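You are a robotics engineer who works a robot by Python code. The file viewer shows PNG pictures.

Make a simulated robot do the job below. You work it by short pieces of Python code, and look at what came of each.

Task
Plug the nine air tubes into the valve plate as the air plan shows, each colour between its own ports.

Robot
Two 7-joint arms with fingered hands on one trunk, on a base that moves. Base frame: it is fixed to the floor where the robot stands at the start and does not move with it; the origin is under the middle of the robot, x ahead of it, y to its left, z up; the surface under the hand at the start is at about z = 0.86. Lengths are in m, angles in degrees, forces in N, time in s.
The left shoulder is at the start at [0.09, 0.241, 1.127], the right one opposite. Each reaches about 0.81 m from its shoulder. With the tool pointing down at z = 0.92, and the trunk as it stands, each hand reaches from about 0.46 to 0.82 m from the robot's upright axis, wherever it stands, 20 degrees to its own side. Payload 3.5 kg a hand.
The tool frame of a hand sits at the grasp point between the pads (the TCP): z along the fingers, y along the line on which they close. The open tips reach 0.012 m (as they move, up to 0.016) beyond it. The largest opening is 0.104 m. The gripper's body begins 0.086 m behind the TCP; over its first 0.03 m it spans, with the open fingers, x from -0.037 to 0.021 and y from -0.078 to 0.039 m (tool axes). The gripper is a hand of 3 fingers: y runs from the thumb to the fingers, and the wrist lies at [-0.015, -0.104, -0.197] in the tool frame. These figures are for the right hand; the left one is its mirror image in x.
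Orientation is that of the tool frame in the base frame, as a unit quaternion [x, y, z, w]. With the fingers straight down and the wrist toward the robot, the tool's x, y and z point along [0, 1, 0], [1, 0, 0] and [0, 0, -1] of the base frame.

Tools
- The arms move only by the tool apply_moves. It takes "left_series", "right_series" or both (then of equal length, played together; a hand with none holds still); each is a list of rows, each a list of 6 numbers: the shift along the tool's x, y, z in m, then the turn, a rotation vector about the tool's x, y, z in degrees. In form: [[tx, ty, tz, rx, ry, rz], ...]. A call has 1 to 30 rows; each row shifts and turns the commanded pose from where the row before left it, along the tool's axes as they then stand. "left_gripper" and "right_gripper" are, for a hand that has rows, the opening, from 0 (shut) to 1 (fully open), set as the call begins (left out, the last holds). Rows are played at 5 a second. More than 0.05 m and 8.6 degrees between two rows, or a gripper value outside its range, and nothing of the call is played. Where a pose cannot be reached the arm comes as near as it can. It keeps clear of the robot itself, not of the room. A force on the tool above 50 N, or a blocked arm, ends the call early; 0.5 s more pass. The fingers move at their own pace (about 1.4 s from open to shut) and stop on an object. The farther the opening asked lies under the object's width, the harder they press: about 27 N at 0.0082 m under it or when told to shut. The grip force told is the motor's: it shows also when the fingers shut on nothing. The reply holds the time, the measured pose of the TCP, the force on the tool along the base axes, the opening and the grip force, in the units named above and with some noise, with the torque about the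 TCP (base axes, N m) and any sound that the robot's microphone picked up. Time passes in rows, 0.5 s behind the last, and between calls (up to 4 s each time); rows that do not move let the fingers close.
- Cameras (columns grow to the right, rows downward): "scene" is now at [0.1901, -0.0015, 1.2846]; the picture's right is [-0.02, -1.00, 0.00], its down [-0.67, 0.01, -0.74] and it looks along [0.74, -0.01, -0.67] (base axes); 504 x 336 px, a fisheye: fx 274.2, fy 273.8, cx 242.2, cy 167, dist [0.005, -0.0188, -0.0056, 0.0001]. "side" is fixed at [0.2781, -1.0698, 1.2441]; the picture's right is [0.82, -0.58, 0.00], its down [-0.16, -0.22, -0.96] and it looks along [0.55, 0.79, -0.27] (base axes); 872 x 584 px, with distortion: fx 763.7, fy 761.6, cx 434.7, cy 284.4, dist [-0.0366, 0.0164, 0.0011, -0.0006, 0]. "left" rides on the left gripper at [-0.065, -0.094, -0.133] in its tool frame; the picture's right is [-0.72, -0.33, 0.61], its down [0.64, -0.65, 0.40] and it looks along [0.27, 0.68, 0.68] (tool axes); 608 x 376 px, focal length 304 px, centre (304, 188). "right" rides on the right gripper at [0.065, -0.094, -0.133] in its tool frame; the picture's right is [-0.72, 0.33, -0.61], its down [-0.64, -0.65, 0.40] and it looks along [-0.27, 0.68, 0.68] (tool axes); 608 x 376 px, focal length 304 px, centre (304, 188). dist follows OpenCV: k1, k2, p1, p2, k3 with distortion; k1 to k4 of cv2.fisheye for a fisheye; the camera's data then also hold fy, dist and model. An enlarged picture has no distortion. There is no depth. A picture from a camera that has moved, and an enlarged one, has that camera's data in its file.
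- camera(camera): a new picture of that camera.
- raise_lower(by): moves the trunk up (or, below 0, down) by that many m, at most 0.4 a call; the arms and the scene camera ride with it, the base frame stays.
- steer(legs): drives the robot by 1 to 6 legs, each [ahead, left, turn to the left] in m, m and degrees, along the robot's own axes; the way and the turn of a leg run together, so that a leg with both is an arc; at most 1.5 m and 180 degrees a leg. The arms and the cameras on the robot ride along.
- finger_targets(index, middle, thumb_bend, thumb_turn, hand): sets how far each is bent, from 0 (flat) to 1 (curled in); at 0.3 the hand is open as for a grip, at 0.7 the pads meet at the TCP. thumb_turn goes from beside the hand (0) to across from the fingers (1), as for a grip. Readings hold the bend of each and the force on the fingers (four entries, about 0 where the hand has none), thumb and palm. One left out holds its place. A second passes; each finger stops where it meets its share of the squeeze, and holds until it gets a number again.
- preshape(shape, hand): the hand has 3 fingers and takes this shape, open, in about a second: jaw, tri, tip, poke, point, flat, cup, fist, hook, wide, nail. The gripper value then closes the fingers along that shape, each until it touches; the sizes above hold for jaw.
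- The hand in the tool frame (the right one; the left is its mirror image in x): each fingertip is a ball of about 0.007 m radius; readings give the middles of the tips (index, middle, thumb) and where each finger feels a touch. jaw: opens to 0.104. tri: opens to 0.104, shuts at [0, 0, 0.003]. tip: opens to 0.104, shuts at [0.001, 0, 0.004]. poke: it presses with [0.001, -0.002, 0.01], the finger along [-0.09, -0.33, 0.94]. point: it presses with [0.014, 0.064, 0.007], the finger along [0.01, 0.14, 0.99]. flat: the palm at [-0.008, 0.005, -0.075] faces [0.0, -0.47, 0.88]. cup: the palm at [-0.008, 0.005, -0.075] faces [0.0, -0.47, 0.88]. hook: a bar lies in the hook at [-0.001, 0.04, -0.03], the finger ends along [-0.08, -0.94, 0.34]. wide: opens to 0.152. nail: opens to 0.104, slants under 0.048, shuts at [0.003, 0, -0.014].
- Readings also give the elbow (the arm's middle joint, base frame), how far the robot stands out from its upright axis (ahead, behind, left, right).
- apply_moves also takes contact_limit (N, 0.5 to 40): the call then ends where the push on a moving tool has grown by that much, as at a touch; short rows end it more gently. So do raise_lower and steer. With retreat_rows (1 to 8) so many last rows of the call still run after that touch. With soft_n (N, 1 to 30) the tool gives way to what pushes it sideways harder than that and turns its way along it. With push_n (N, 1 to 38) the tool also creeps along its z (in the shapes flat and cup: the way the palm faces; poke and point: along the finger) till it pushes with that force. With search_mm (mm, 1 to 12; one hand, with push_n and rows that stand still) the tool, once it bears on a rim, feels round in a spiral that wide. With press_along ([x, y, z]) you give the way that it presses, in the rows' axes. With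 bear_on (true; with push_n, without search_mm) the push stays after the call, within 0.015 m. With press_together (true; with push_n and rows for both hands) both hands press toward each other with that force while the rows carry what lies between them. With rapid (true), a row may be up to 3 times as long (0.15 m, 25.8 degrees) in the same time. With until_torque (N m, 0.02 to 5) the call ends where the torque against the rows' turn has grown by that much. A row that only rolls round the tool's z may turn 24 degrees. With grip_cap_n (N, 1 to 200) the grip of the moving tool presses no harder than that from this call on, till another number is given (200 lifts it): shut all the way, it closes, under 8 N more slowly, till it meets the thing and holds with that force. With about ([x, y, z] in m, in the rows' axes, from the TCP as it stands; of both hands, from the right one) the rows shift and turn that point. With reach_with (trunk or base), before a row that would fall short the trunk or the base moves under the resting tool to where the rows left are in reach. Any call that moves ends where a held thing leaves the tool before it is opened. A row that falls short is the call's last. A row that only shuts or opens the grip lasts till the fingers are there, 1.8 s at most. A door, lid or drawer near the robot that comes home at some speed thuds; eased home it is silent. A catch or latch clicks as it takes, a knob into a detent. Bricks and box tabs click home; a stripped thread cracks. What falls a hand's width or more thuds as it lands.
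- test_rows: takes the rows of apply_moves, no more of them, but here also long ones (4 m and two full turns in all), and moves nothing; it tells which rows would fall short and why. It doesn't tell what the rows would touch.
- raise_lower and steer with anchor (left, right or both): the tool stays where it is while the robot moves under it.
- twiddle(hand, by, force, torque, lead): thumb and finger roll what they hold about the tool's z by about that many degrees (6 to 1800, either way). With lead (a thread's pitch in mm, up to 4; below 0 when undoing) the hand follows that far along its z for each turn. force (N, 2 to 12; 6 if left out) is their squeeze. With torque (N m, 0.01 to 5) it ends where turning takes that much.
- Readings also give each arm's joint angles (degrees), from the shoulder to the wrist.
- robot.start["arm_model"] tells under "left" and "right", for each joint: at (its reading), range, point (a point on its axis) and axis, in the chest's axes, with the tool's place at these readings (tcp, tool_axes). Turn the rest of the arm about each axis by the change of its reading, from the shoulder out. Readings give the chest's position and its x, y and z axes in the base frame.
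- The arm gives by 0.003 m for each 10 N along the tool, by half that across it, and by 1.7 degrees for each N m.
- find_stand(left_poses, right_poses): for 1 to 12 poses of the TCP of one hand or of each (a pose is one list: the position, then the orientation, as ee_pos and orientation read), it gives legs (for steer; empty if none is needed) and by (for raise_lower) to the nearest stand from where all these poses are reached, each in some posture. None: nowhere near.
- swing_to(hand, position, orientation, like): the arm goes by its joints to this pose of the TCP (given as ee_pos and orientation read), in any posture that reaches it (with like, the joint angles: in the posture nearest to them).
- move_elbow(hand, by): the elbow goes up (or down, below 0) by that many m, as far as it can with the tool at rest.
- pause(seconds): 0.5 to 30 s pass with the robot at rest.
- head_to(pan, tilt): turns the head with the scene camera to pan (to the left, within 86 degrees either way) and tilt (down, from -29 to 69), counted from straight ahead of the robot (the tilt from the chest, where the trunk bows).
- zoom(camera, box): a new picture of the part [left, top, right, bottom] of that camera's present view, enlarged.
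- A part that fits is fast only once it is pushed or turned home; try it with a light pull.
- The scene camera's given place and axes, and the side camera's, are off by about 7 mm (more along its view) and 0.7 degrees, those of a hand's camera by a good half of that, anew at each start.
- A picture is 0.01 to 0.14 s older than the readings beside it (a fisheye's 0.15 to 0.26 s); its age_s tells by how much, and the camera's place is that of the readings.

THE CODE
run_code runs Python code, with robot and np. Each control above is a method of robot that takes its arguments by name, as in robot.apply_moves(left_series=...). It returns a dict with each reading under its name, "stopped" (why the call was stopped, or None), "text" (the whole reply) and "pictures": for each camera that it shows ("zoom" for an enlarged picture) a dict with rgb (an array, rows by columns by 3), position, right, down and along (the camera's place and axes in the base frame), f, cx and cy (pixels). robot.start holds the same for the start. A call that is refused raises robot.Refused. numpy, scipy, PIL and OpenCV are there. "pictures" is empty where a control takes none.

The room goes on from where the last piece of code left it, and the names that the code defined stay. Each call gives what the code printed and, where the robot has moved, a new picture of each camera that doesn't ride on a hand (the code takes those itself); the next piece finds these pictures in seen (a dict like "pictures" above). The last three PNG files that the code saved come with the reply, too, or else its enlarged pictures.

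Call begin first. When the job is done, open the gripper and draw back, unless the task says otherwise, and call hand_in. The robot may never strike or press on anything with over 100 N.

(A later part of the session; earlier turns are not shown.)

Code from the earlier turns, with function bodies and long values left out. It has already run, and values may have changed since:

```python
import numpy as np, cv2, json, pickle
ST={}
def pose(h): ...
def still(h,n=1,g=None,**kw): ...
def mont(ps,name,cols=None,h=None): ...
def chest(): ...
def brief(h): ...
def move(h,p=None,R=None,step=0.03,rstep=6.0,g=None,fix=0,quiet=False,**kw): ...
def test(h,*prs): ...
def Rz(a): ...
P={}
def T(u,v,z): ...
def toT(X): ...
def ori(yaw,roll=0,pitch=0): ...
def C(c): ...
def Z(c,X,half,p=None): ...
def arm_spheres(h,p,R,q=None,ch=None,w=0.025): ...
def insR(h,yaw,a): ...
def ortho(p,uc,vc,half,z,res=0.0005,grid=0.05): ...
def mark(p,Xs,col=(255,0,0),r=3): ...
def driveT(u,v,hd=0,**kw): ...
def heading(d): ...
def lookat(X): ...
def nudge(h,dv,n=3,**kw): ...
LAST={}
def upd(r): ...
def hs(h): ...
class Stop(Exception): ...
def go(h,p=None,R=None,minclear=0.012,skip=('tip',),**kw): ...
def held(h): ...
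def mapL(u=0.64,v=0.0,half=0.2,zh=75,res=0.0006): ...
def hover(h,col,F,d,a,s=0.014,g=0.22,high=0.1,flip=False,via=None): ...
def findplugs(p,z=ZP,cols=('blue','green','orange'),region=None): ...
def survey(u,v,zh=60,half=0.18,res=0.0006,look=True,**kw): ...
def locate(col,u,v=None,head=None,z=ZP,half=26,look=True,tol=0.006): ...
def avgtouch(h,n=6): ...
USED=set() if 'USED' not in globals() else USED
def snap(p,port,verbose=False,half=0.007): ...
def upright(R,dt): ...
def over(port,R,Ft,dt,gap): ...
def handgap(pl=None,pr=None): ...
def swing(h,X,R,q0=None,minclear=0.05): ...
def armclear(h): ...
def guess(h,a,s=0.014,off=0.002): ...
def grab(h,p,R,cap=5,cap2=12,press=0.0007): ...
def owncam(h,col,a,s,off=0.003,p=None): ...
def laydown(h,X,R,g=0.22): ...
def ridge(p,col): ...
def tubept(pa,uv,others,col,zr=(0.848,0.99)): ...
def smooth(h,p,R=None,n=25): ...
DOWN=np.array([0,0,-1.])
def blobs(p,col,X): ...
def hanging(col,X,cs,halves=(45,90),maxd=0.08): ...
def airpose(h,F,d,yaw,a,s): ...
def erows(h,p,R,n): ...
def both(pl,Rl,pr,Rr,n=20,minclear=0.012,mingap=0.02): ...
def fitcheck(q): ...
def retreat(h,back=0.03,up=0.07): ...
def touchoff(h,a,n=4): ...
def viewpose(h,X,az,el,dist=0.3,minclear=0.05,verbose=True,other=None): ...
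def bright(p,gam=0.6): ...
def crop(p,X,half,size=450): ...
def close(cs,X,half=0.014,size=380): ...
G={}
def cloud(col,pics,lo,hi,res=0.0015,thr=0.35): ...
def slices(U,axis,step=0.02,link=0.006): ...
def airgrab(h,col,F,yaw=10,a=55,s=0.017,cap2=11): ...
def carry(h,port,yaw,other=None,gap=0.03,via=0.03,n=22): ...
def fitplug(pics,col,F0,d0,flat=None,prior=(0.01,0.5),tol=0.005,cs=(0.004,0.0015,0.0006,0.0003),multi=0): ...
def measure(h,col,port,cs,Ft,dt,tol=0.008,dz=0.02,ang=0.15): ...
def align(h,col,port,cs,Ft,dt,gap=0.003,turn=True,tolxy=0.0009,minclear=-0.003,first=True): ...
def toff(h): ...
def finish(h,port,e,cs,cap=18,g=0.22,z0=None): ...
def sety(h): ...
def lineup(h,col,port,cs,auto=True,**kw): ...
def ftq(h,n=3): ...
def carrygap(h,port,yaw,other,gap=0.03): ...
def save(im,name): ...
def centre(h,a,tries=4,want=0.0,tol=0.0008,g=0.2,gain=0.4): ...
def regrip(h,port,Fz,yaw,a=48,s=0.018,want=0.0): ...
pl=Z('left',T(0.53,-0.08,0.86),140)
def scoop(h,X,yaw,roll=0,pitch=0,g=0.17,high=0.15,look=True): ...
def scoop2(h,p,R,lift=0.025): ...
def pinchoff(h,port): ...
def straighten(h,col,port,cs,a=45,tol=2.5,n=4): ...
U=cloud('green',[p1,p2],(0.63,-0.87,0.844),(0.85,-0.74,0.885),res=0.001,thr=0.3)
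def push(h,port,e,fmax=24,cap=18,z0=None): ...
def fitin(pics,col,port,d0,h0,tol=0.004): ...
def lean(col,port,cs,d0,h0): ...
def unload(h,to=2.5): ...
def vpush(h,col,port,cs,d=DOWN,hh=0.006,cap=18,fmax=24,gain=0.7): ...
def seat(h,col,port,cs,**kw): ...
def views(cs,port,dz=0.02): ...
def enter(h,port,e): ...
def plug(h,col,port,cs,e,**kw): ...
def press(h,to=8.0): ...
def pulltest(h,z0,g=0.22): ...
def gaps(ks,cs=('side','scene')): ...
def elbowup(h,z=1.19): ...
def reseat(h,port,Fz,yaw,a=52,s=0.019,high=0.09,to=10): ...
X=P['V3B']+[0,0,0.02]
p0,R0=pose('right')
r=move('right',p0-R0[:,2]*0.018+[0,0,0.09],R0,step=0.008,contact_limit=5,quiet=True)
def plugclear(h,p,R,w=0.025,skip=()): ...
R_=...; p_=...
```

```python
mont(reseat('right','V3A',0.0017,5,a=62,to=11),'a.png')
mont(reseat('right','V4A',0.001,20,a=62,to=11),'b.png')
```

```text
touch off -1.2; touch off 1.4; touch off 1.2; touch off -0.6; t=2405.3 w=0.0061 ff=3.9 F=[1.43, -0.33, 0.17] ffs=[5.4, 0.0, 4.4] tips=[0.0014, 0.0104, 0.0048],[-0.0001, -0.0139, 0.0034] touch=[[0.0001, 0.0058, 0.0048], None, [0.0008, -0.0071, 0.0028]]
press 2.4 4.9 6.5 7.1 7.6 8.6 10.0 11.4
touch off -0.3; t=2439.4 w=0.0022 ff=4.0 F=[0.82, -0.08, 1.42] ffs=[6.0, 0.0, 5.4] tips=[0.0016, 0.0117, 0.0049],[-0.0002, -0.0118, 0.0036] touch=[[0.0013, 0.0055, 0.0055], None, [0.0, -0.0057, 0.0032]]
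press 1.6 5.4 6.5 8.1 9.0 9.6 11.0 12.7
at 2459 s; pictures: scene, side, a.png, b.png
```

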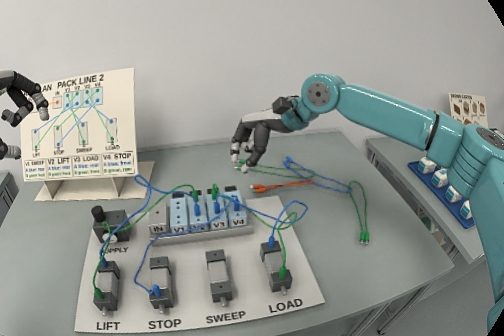

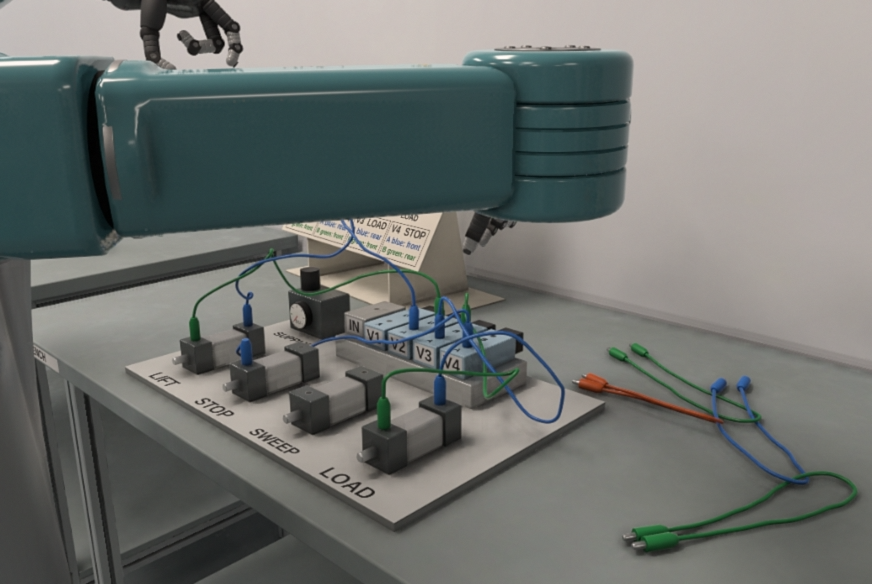

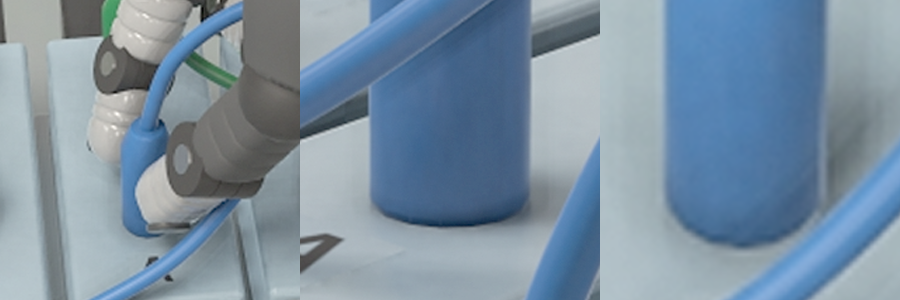

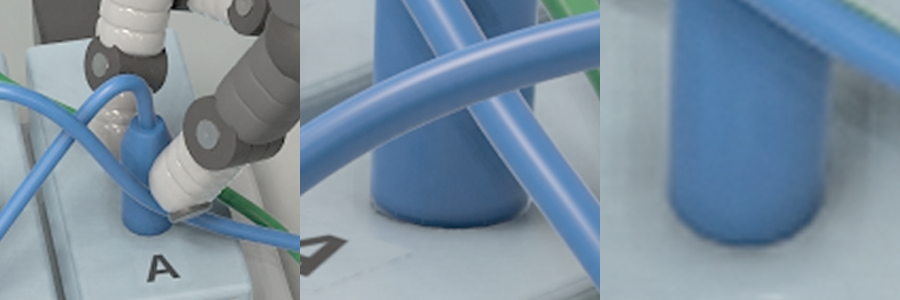

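```python
ims=reseat('right','LOADf',0.001,70,a=65,to=11)[1:]
ims+=reseat('right','STOPf',0.0007,15,a=60,to=11)[1:]
mont(ims,'a.png')
p_,R_,nv=airpose('left',P['LIFTf'],DOWN,-75,65,0.019); print(plugclear('left',p_,R_,skip=('LIFTf',)),test('left',(p_+[0,0,0.1],R_),(p_,R_)).split('\n')[0][:30])
```

```text
touch off -0.7; t=2474.2 w=0.005 ff=4.4 F=[0.58, 1.49, 1.29] ffs=[5.8, 0.0, 4.7] tips=[0.0, 0.0109, 0.0061],[-0.0003, -0.0121, 0.0038] touch=[[0.0001, 0.0078, 0.005], None, [-0.0007, -0.0053, 0.0027]]
press 3.1 6.2 7.9 8.8 9.4 11.4
touch off 2.4; touch off -3.1; touch off 2.3; touch off -2.9; t=2534.0 w=0.0043 ff=4.2 F=[-0.4, 0.27, 0.59] ffs=[5.1, 0.1, 5.4] tips=[0.0014, 0.0114, 0.0053],[0.0003, -0.0123, 0.0028] touch=[[0.0001, 0.0065, 0.0045], None, [-0.0014, -0.0072, 0.0032]]
press 3.2 5.6 7.0 8.4 9.5 10.8 14.4
(0.0371, 'mid', 'LIFTr') every row is in reach
at 2554 s; pictures: scene, side, a.png
```

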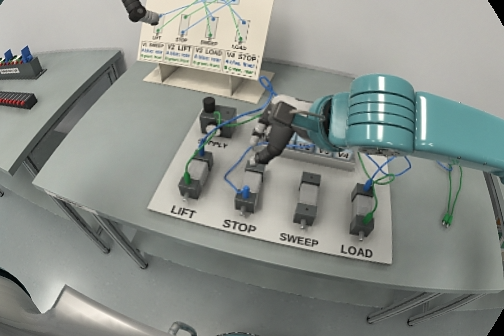

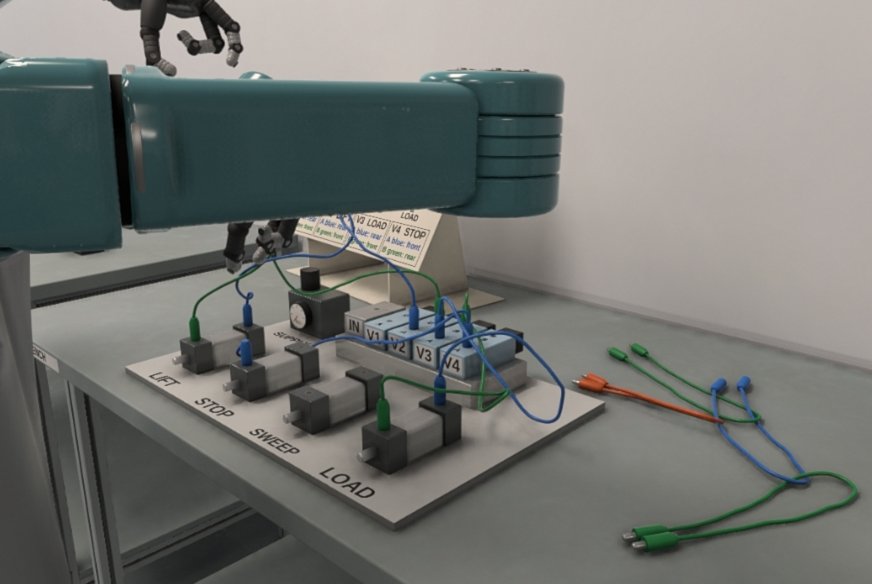

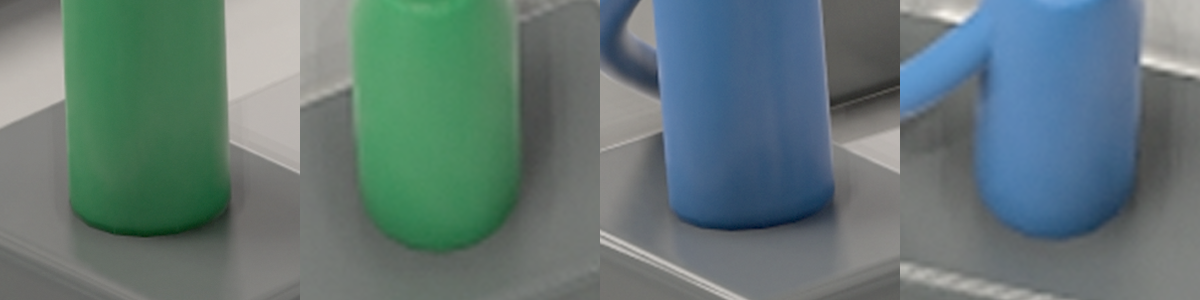

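```python
go('right',T(0.52,-0.62,1.22),ori(30,10,-10),quiet=True)
go('left',T(0.52,-0.24,1.20),ori(-60,-20,0),quiet=True)
ims=reseat('left','LIFTf',0.0006,-80,a=65,to=11,high=0.14)
go('left',T(0.55,-0.24,1.24),ori(-25,-10,-10),quiet=True)
go('right',T(0.50,-0.68,1.24),ori(30,10,-10),quiet=True)
mont(ims,'b.png')
driveT(0.10,-0.90)
Xc=T(0.78,-0.80,0.86); lookat(Xc)
p1=Z('scene',Xc,90)
save(ortho(p1,0.78,-0.81,0.25,0.854,0.0005),'a.png')
```

```text
touch off -0.1; t=2576.2 w=0.0097 ff=3.9 F=[0.82, 0.6, 0.32] ffs=[3.3, 0.0, 4.2] tips=[-0.0009, 0.0112, 0.0037],[-0.0007, -0.0131, 0.0031] touch=[[-0.001, 0.0061, 0.0042], None, [-0.0008, -0.007, 0.0031]]
press 3.5 5.8 7.9 9.2 11.1
base [ 0.1036 -0.8962] 1.1
at 2603 s; pictures: scene, side, b.png, a.png
```

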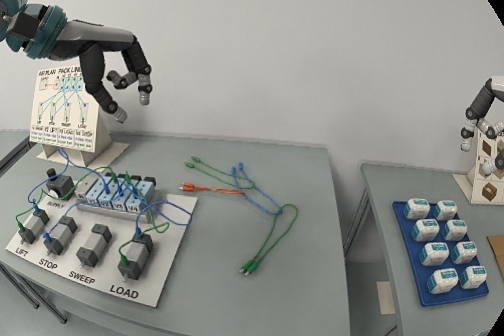

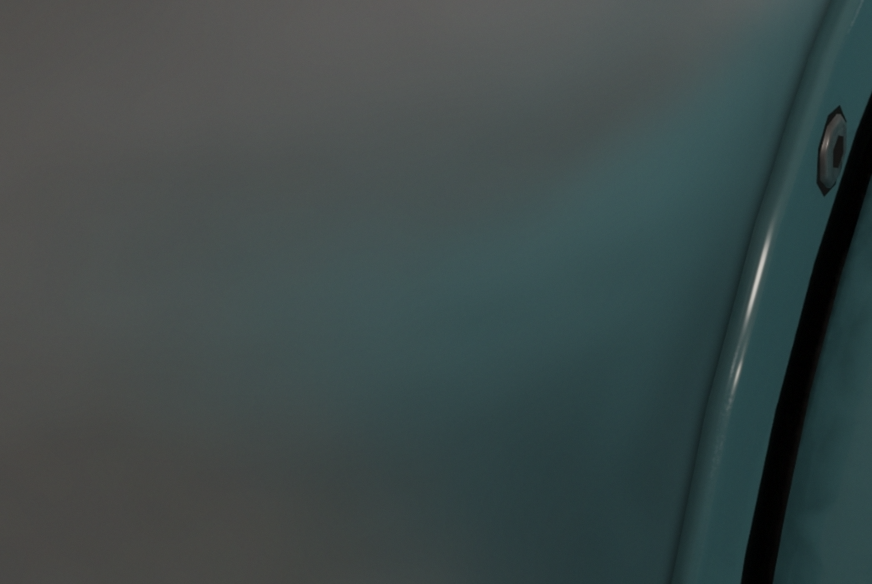

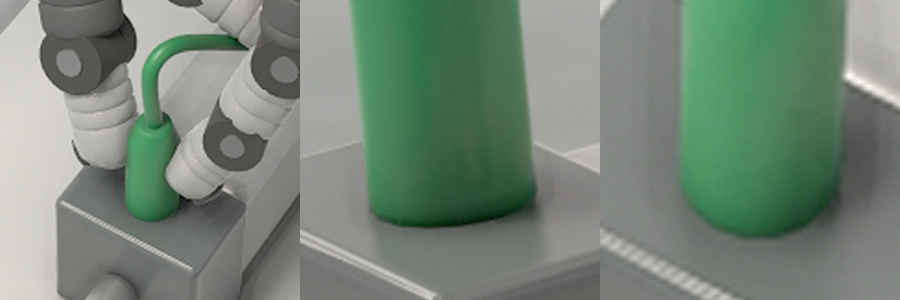

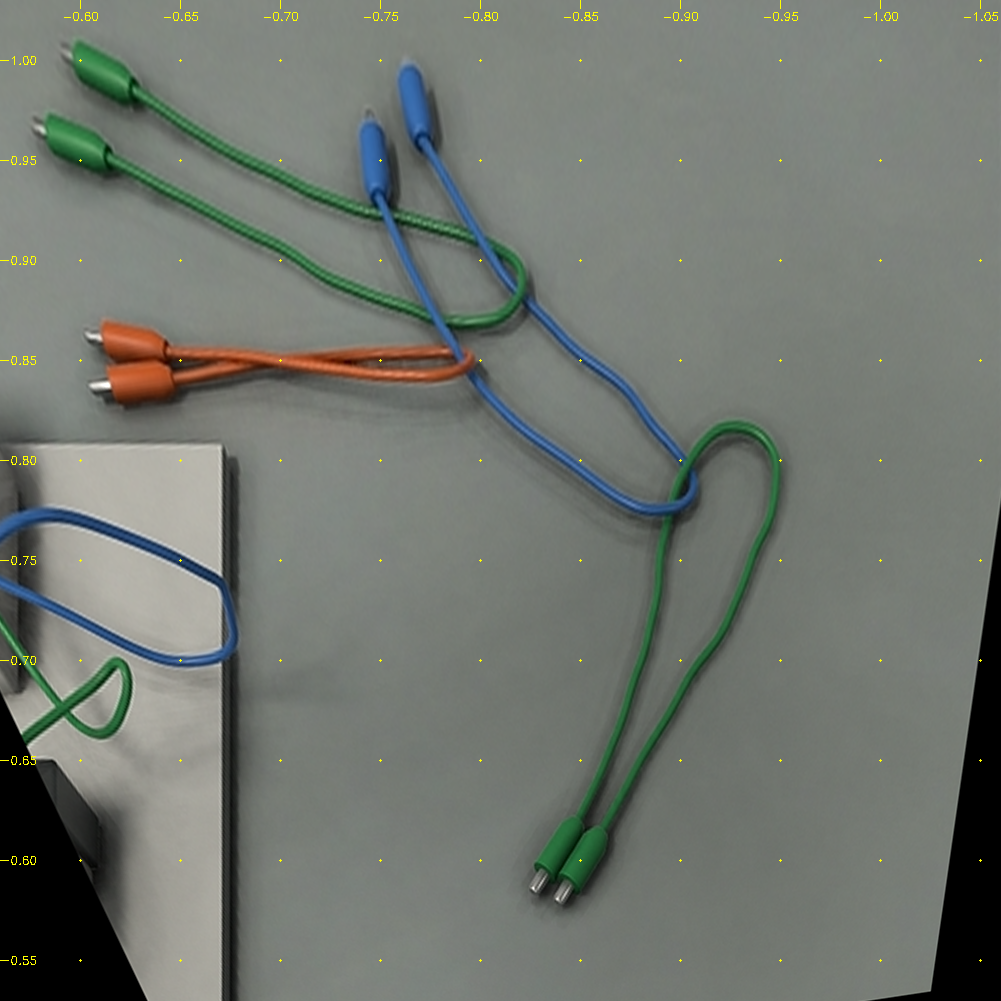

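```python
X=T(0.794,-0.848,0.854)
p,R=scoop('left',X,-37,g=0.2)
pl=Z('left',X+[0,0,0.01],60)
U=cloud('blue',[p1,pl],(0.775,-0.875,0.845),(0.815,-0.82,0.885),res=0.001,thr=0.25); slices(U,1,0.01)
mont([mark(Z('scene',X+[0,0,0.01],18),[X],r=2),mark(pl,[X],r=3)],'a.png',h=400)
```

```text
left hand would fall short: row 6 (row 6: the arm is stretched; short by 0.028 m (0.0115, 'mid', 'table') 0.382
Traceback (most recent call last):
  File "code195", line 2, in <module>
    p,R=scoop('left',X,-37,g=0.2)
        ~~~~~^^^^^^^^^^^^^^^^^^^^
Stop: reach
at 2603 s; pictures: scene, side
```

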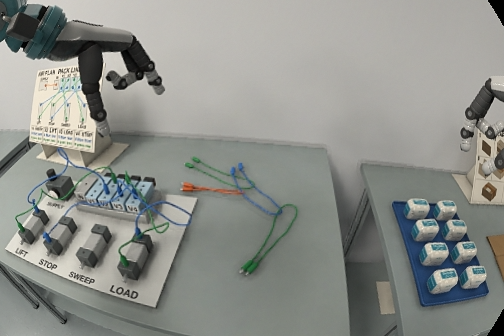

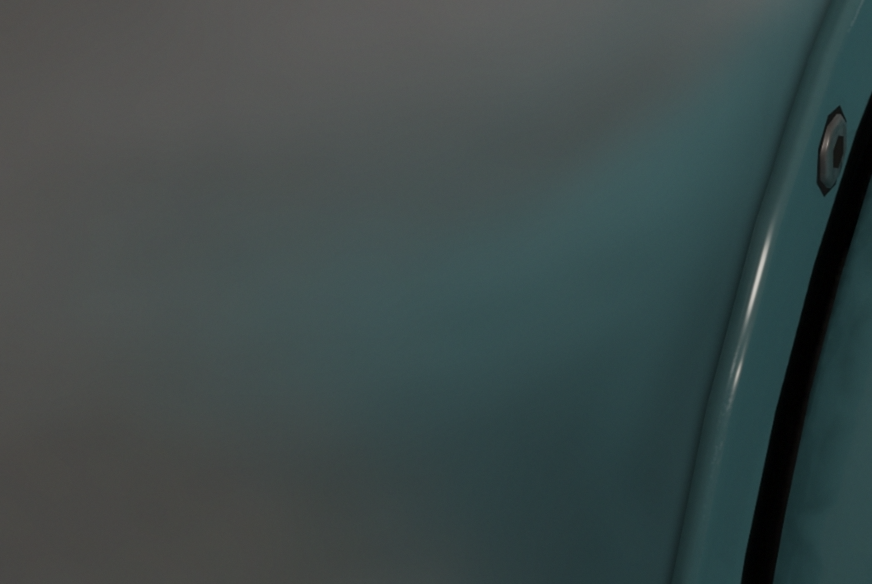

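```python
print(toT(chest()[0]))
driveT(0.115,-1.01)
lookat(X); p1=Z('scene',X,30)
p,R=scoop('left',X,-35,g=0.2,high=0.12)
pl=Z('left',X+[0,0,0.01],60)
U=cloud('blue',[p1,pl],(0.775,-0.875,0.845),(0.815,-0.82,0.885),res=0.001,thr=0.25); slices(U,1,0.01)
mont([mark(Z('scene',X+[0,0,0.01],18),[X],r=2),mark(pl,[X],r=3)],'a.png',h=400)
```

```text
[ 0.1486 -0.8961  1.2033]
base [ 0.1121 -1.0088] -0.2
every row is in reach (0.0115, 'mid', 'table') 0.467
left p=[ 0.939  -0.6829  0.8663] z=[ 0.    0.01 -1.  ] y=[ 0.91 -0.41 -0.  ] F=[0.2, 0.6, -0.4] w=0.0216 ff=0.0 q=[80.0, 21.3, -82.2, 45.9, 85.9, -43.5, -14.6]
0.781 -0.870 0.852(17)
0.784 -0.860 0.856(25)
0.789 -0.850 0.860(34)
0.788 -0.829 0.879(17)
0.812 -0.821 0.858(13)
at 2613 s; pictures: scene, side, a.png
```

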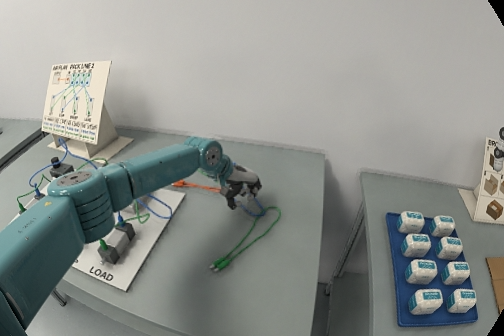

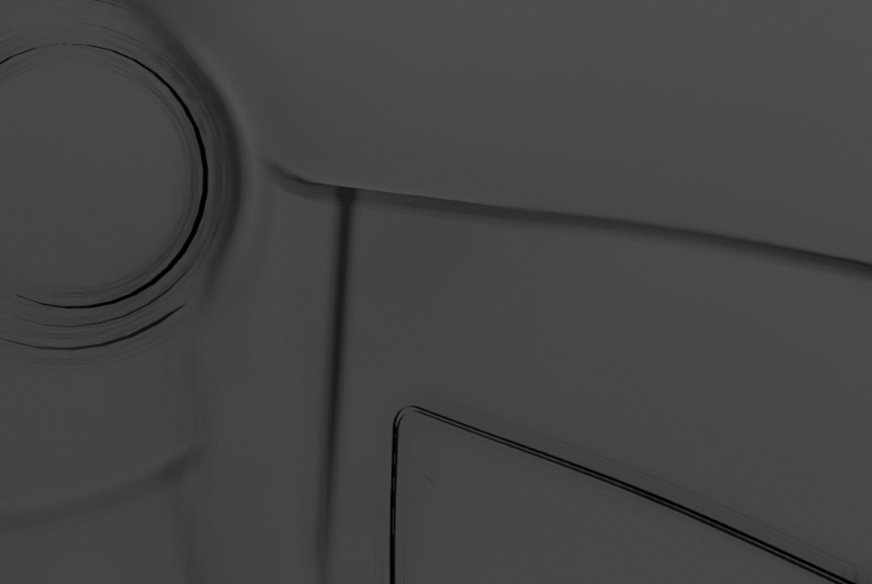

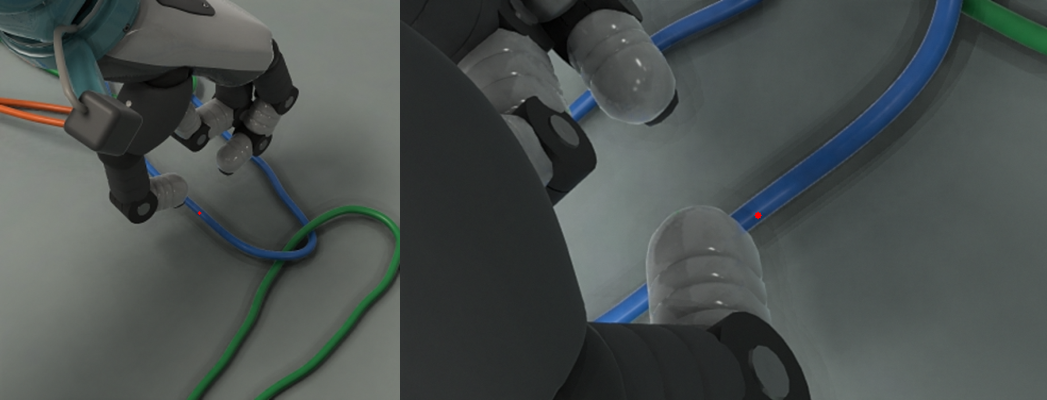

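```python
ims=scoop2('left',p,R,lift=0.025); mont(ims[2:],'b.png',h=300)
ims=[]
for w in [T(0.795,-0.85,0.94),T(0.795,-0.85,1.00),T(0.795,-0.85,1.06)]:
    smooth('left',w,R,n=12); print(brief('left')); ims.append(Z('scene',T(0.80,-0.82,0.90),62))
mont(ims,'a.png',h=560)
```

```text
down True [0.8583 0.8594]
t=2620.3 w=0.0002 ff=4.9 F=[0.48, 0.36, 1.87] ffs=[2.3, 0.0, 0.0] tips=[-0.0051, 0.0036, -0.013],[-0.0031, -0.0108, -0.0141] touch=[[-0.0073, 0.0083, -0.0063], None, None]
left p=[ 0.9404 -0.6888  0.9386] z=[-0.  0. -1.] y=[ 0.91 -0.41 -0.  ] F=[0.6, 0.5, -0.4] w=0.0002 ff=9.8 q=[86.1, 23.7, -79.7, 52.8, 83.0, -51.9, -8.2]
left p=[ 0.9409 -0.6866  0.9988] z=[ 0. -0. -1.] y=[ 0.91 -0.41  0.  ] F=[-0.5, -0.6, -0.7] w=0.0002 ff=9.9 q=[92.1, 25.3, -79.4, 55.3, 85.4, -57.2, -6.5]
left p=[ 0.9389 -0.6867  1.061 ] z=[ 0. -0. -1.] y=[ 0.91 -0.41  0.  ] F=[-0.2, -0.6, -1.1] w=0.0002 ff=10.3 q=[97.5, 24.4, -77.0, 54.2, 86.3, -63.8, -6.2]
at 2632 s; pictures: scene, side, b.png, a.png
```

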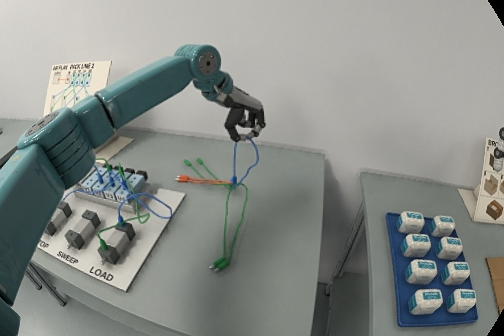

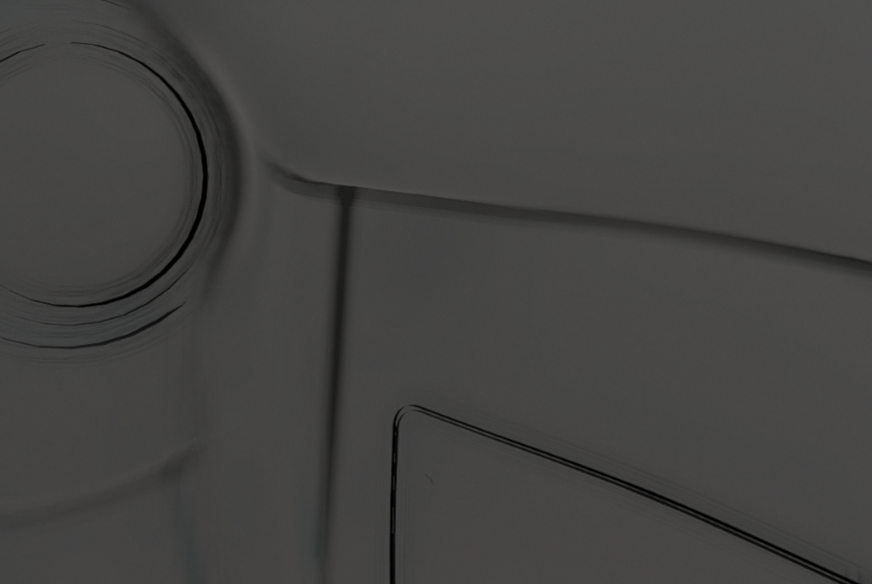

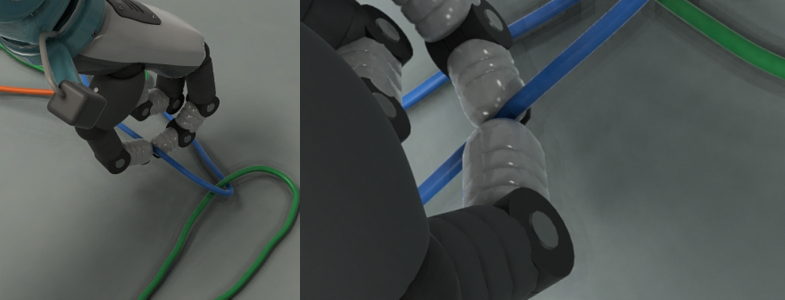

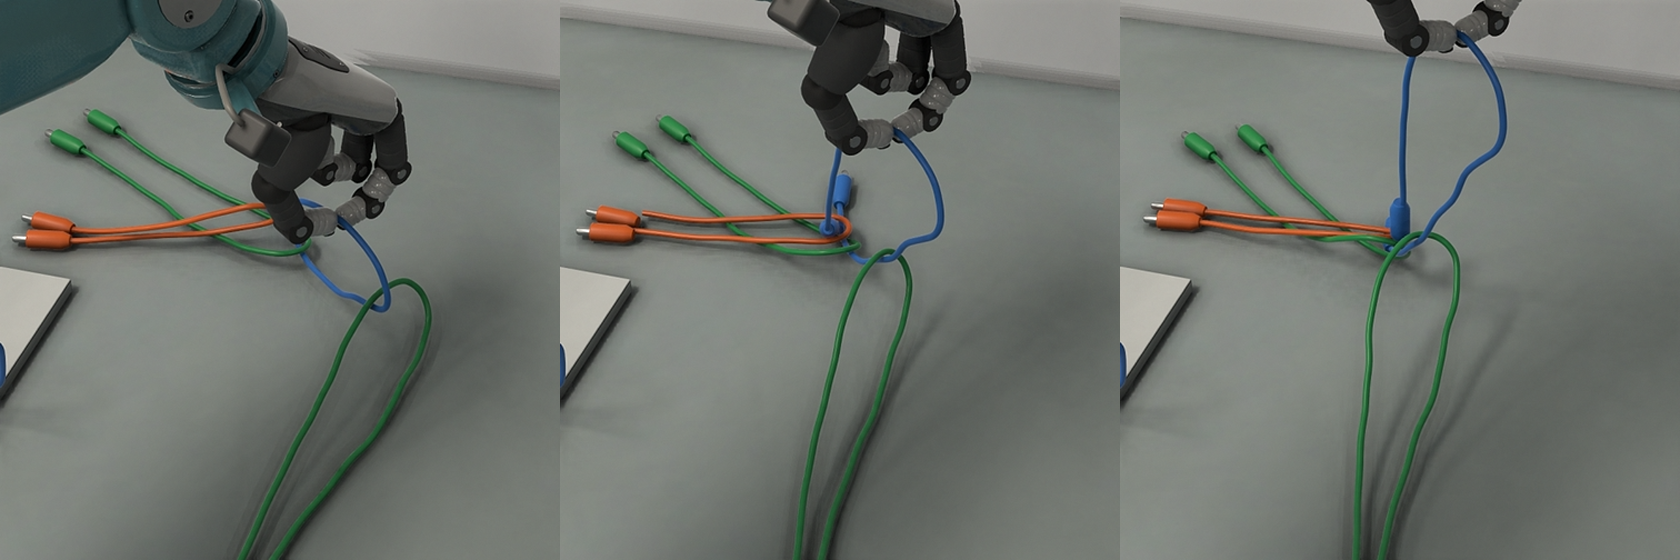

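```python
ims=[]
for w in [T(0.79,-0.85,1.10),T(0.785,-0.85,1.14),T(0.78,-0.85,1.18)]:
    smooth('left',w,ori(-35,0,-8),n=12); print(brief('left')); ims.append(Z('scene',T(0.82,-0.83,0.91),36))
mont(ims,'a.png',h=560)
```

```text
left p=[ 0.9356 -0.6882  1.1002] z=[ 0.12 -0.06 -0.99] y=[ 0.9  -0.41  0.13] F=[0.4, 0.0, -0.6] w=0.0002 ff=9.5 q=[99.3, 30.9, -76.2, 64.6, 86.6, -59.6, -2.0]
left p=[ 0.9283 -0.6872  1.1407] z=[ 0.13 -0.06 -0.99] y=[ 0.9  -0.41  0.14] F=[0.6, 0.8, -0.7] w=0.0002 ff=10.0 q=[102.6, 31.1, -74.4, 65.0, 87.2, -63.3, -1.2]
left p=[ 0.9248 -0.6921  1.179 ] z=[ 0.13 -0.06 -0.99] y=[ 0.9  -0.41  0.14] F=[0.1, -0.7, 0.1] w=0.0002 ff=9.6 q=[107.5, 29.8, -75.1, 62.9, 89.4, -66.4, -0.9]
at 2641 s; pictures: scene, side, a.png
```

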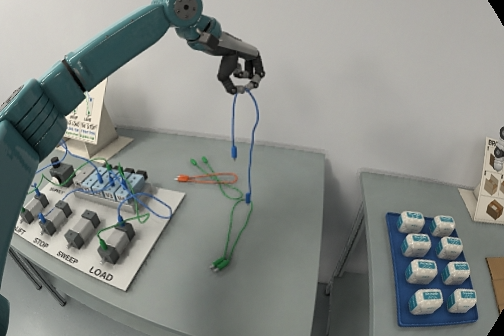

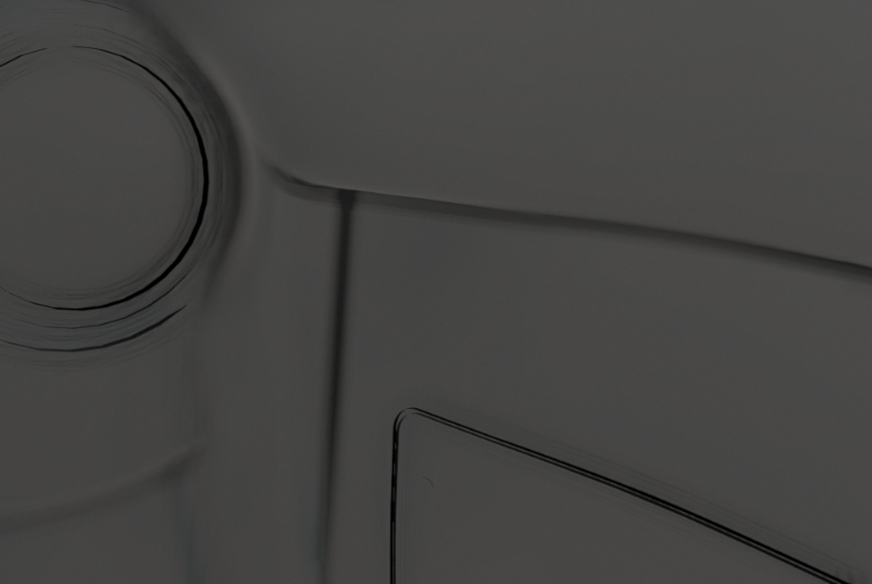

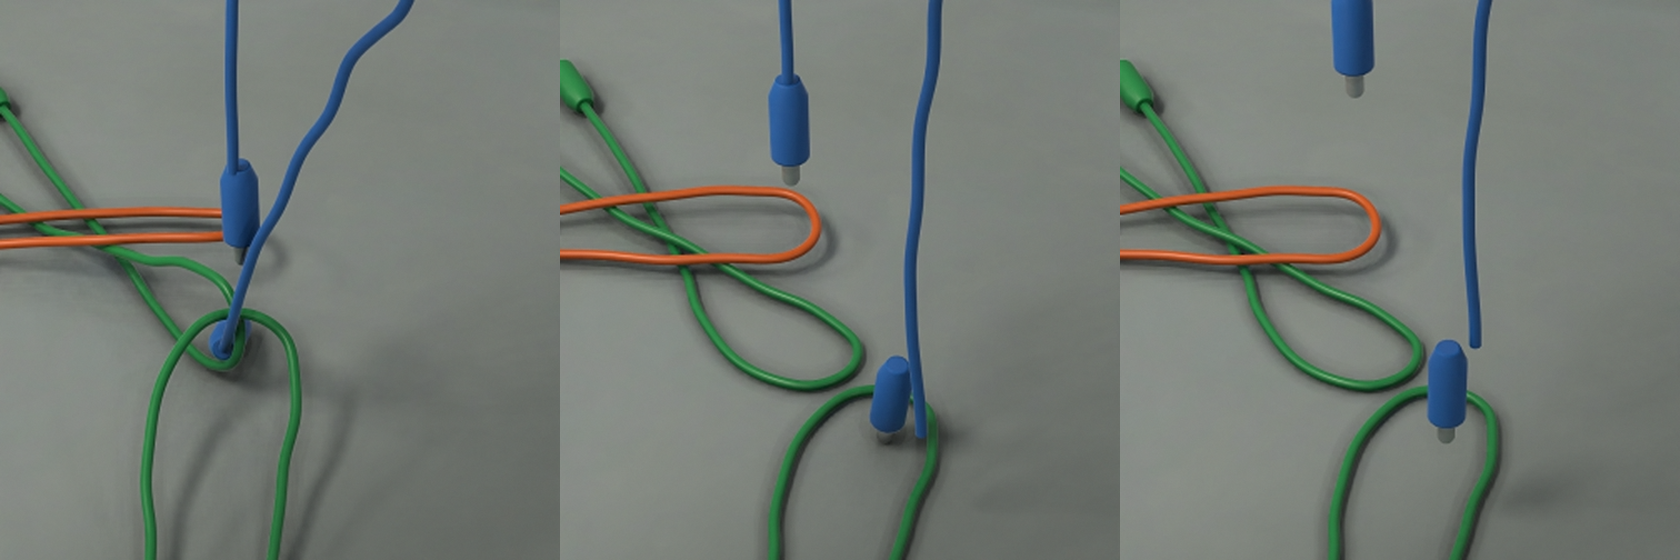

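```python
smooth('left',T(0.64,-0.99,1.34),ori(-35,-15,-10),n=26); print(brief('left'))
driveT(0.10,-0.42); print(toT(pose('left')[0]),toT(pose('right')[0]))
smooth('left',T(0.62,-0.43,1.31),ori(-35,-20,-10),n=12)
go('right',T(0.59,-0.59,1.10),insR('right',20,50),g=0.33,quiet=True); elbowup('right',1.22)
print(brief('right'),toT(ST['right_elbow']))
upd(robot.pause(seconds=15))
X=T(0.60,-0.45,1.025); lookat(X)
p1=Z('scene',T(0.68,-0.39,0.98),55); p2=Z('side',T(0.68,-0.39,0.98),90)
mont([p1,p2,C('right')],'a.png',h=450)
F,d,ims,q=hanging('blue',X,['scene','right'],maxd=0.06); mont(ims,'b.png')
for col in ('blue','green'):
    print(col); U=cloud(col,[p1,p2],(0.62,-0.45,0.925),(0.78,-0.30,1.08),res=0.002,thr=0.25); slices(U,1,0.02)
```

```text
left p=[ 0.8141 -0.8535  1.3402] z=[ 0.06 -0.3  -0.95] y=[ 0.92 -0.36  0.17] F=[-0.2, -0.1, 0.7] w=0.0002 ff=10.3 q=[122.5, 22.1, -67.3, 74.0, 96.4, -78.3, 31.9]
base [ 0.0991 -0.4096] -0.2
[ 0.627  -0.3925  1.3402] [ 0.5013 -0.6486  1.2404]
right p=[ 0.6894 -0.4703  1.098 ] z=[-0.33  0.55 -0.77] y=[ 0.86  0.51 -0.  ] F=[-0.6, -0.2, 0.1] w=0.0341 ff=0.1 q=[97.8, 66.2, -83.6, 107.6, 112.3, -48.0, 28.4] [ 0.3146 -0.9148  1.2102]
hanging [ 0.6023 -0.4445  1.0366] [-0.02 -0.01 -1.  ] [(260, 0.57), (198, 0.68)]
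blue
0.764 -0.440 0.933(8) ; 0.709 -0.440 0.978(14)
0.704 -0.420 0.997(34)
0.740 -0.400 0.972(18)
0.768 -0.380 0.953(16)
0.764 -0.360 0.972(38)
0.770 -0.340 0.977(16) ; 0.658 -0.340 1.006(2)
0.637 -0.320 1.006(2)
green
0.751 -0.440 0.972(18) ; 0.686 -0.440 0.988(2) ; 0.711 -0.440 0.986(2)
0.780 -0.420 0.946(2) ; 0.742 -0.420 0.976(4)
0.729 -0.400 0.973(0)
0.713 -0.380 0.965(0)
0.699 -0.360 0.953(0)
0.689 -0.340 0.937(4)
at 2677 s; pictures: scene, side, a.png, b.png
```

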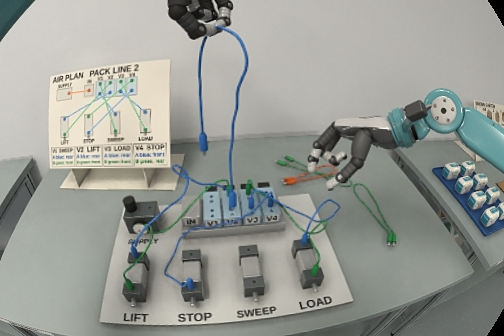

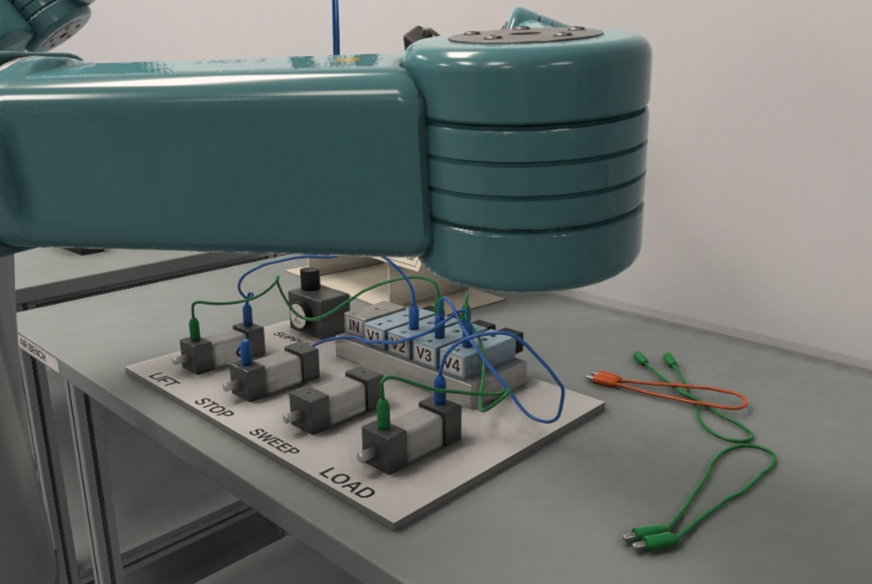

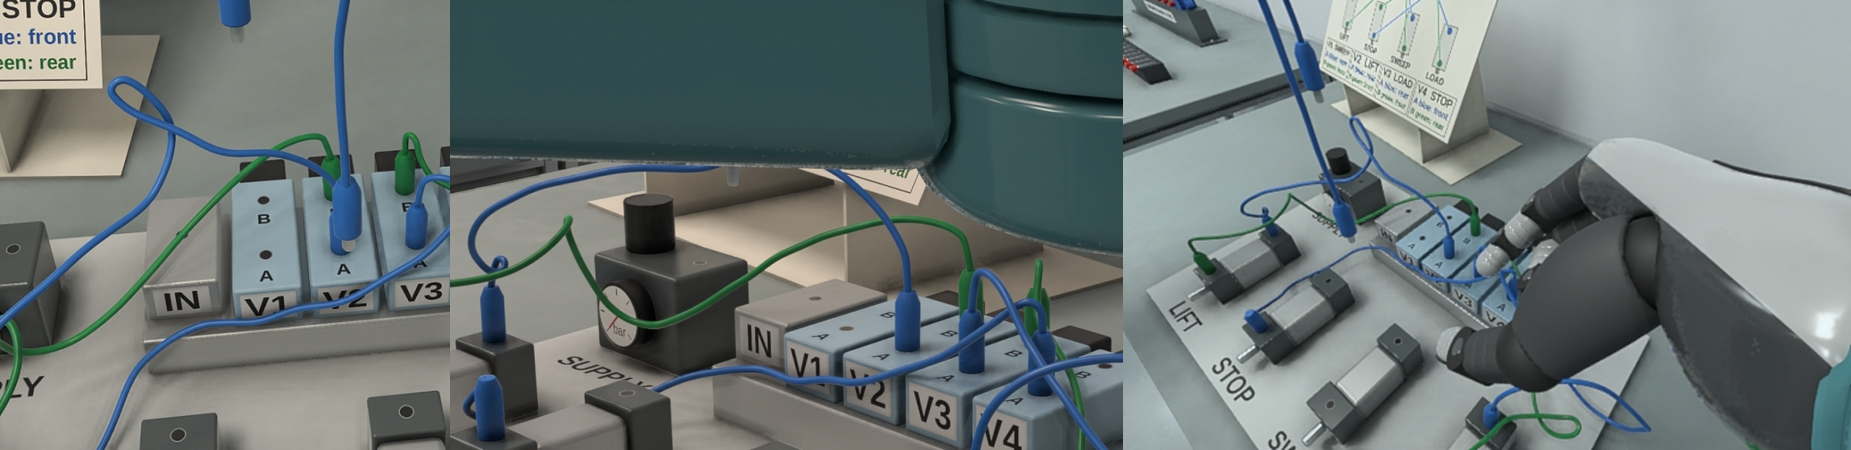

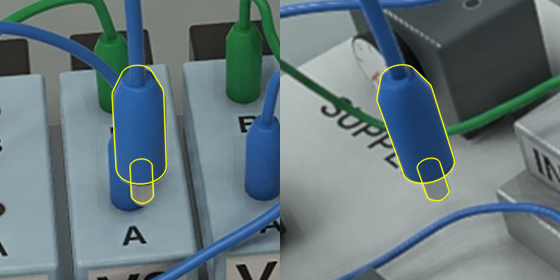

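```python
ims=airgrab('right','blue',F,yaw=20,a=50,cap2=7.9)
print([round(touchoff('right',50,4)*1000,1) for i in range(2)])
mont(ims,'b.png',h=300); sety('right')
o=(T(0.585,-0.385,1.13),ori(-30,-30,-10))
print(carrygap('right','V1A',20,o,-0.011),carrygap('right','V1A',20,o,0.03),test('left',o).split('\n')[0][:60])
Ft,dt=G['right']; R=Rz(20-heading(pose('right')[1][:,1]))@upright(pose('right')[1],dt)
print(plugclear('right',over('V1A',R,Ft,dt,-0.011),R,w=0.012))
both(T(0.58,-0.39,1.19),ori(-30,-30,-10),over('V1A',R,Ft,dt,0.025)+T(-0.075,0,0),R,n=18)
both(T(0.585,-0.385,1.15),ori(-30,-30,-10),over('V1A',R,Ft,dt,0.022)+T(0.002,0,0),R,n=18)
smooth('left',*o,n=6); elbowup('right',1.2)
still('right',3); print(toT(ST['right_elbow']),touchoff('right',50,4),hs('right'))
X=P['V1A']+[0,0,0.03]; lookat(X)
mont([Z('scene',X,22),Z('left',X,60),Z('side',X,40)],'a.png',h=380)
```

```text
air off 0.2 [(260, 0.88)]
touch off -1.3; touch off 4.3; touch off 1.0; touch off 0.8; touch off -0.6; t=2725.3 w=0.0044 ff=8.3 F=[0.03, 0.12, 0.02] ffs=[8.8, 0.0, 8.8] tips=[0.0003, 0.011, 0.0048],[0.0002, -0.0121, 0.0022] touch=[[0.0003, 0.0063, 0.0034], None, [-0.0004, -0.007, 0.0044]]
[-0.2, 0.4]
(0.066, 0.218) (0.058, 0.185) every row is in reach
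(0.0101, 'mid', 'V2B')
[ 0.4522 -0.7442  1.1954] 0.0003920669169632781 t=2740.9 w=0.0043 ff=7.7 F=[-0.06, 0.05, -0.18] ffs=[8.8, 0.0, 8.7] tips=[0.0003, 0.011, 0.0048],[0.0002, -0.0121, 0.0022] touch=[[-0.0007, 0.006, 0.0041], None, [0.0004, -0.0076, 0.0038]]
at 2742 s; pictures: scene, side, b.png, a.png
```

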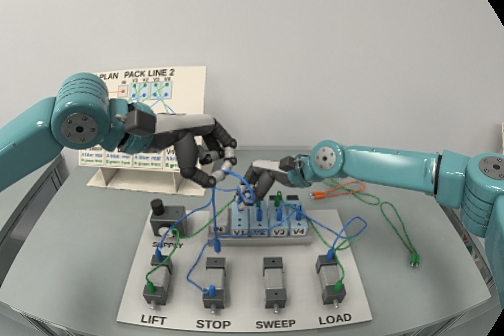

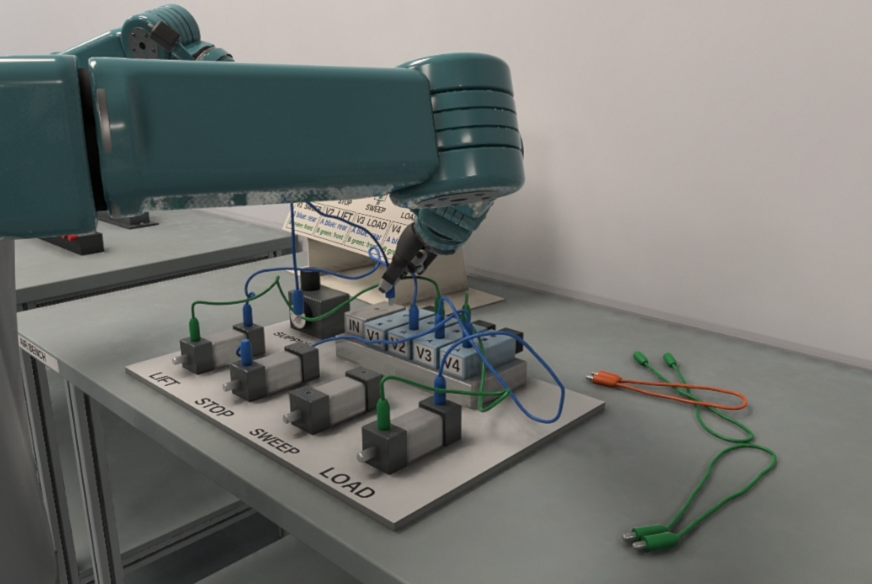

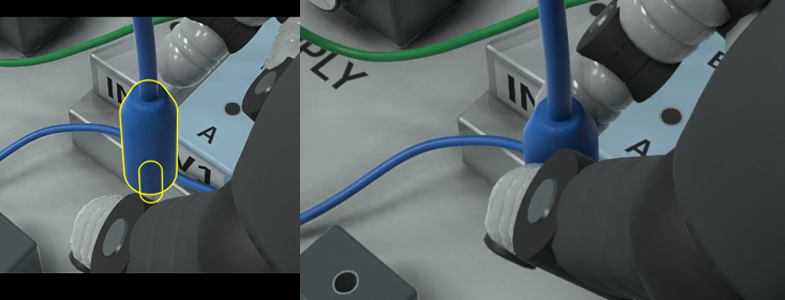

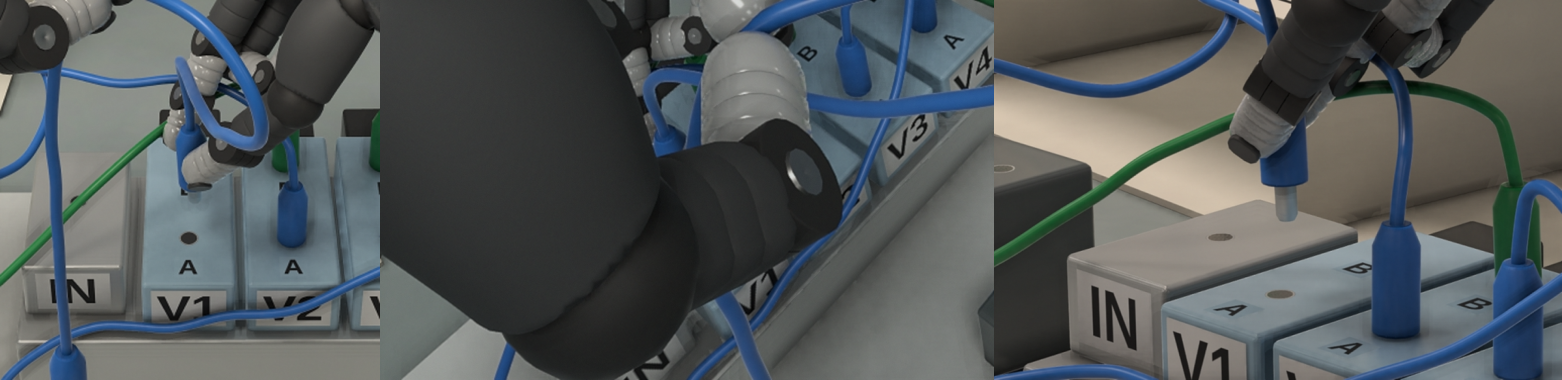

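```python
open('lib38.py','w').write('''
def pulltest(h,z0,g=0.22):
    log=[]; f=np.array(LAST.get(h+'_mean force',[0,0,9.]))
    for i in range(12):
        lat=np.clip(f[:2]*0.00015,-0.0005,0.0005)
        r=nudge(h,[lat[0],lat[1],0.002 if f[2]>5 else 0.0012],3); f=np.array(LAST[h+'_mean force']); log.append('%.1f:%.1f'%((z0-pose(h)[0][2])*1000,f[2]))
        if f[2]<-2.2 or (z0-pose(h)[0][2])<0.004: break
    ok=f[2]<-2.2; print('pull',' '.join(log),'HOLDS' if ok else 'NOT HOLDING')
    if ok: nudge(h,[0,0,-0.001],1); still(h,5,g=g)
    return ok
def seat(h,col,port,cs,back=True,**kw):
    if not vpush(h,col,port,cs,**kw):
        print(hs(h)); mont(G['ims']+close(cs[:2],P[port]+[0,0,0.003],size=300),'a.png'); raise Stop('no snap')
    print([l for l in LAST['text'].split('\\n') if 'snap' in l or 'click' in l]); press(h,13)
    if not pulltest(h,pose(h)[0][2]+0.012):
        print(hs(h)); mont(close(cs[:2],P[port]+[0,0,0.01],0.03),'a.png'); raise Stop('pull test open')
    if back: retreat(h)
    mont(close(cs[:2],P[port]+[0,0,0.012],0.03,300)+close(cs[:2],P[port]+[0,0,0.004],0.012,300),'a.png')
''')
exec(open('lib38.py').read())
cs=['side','scene','right']
lineup('right','blue','V1A',cs,auto=False)
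print(G['e'],touchoff('right',50,3),hs('right'))
```

```text
a=48 ytilt=0 s=17.9 off=-1.9 offy=-0.5 | tilt=2.1 tip [ 1.1 -2.2 22. ] [(198, 0.76), (114, 0.68), (164, 0.64)] [(3, [-0.0, 0.0]), (1, [-0.8, 0.1]), (2, [-0.3, 0.7])]
a=48 ytilt=0 s=18.4 off=-0.2 offy=-0.4 | tilt=2.2 tip [-0.   0.3  3.8] [(191, 0.76), (115, 0.66), (164, 0.61)] [(3, [0.0, -0.0]), (2, [-0.3, 0.4]), (1, [-0.6, 1.1])]
[ 0.0001 -0.0003 -0.0038] 0.0007845542630512363 t=2744.5 w=0.0043 ff=8.3 F=[-0.21, 0.35, 0.13] ffs=[8.7, 0.0, 8.8] tips=[0.0003, 0.011, 0.0048],[0.0002, -0.0121, 0.0022] touch=[[0.0004, 0.0056, 0.0043], None, [0.0001, -0.0067, 0.0043]]
at 2745 s; pictures: scene, side, b.png
```

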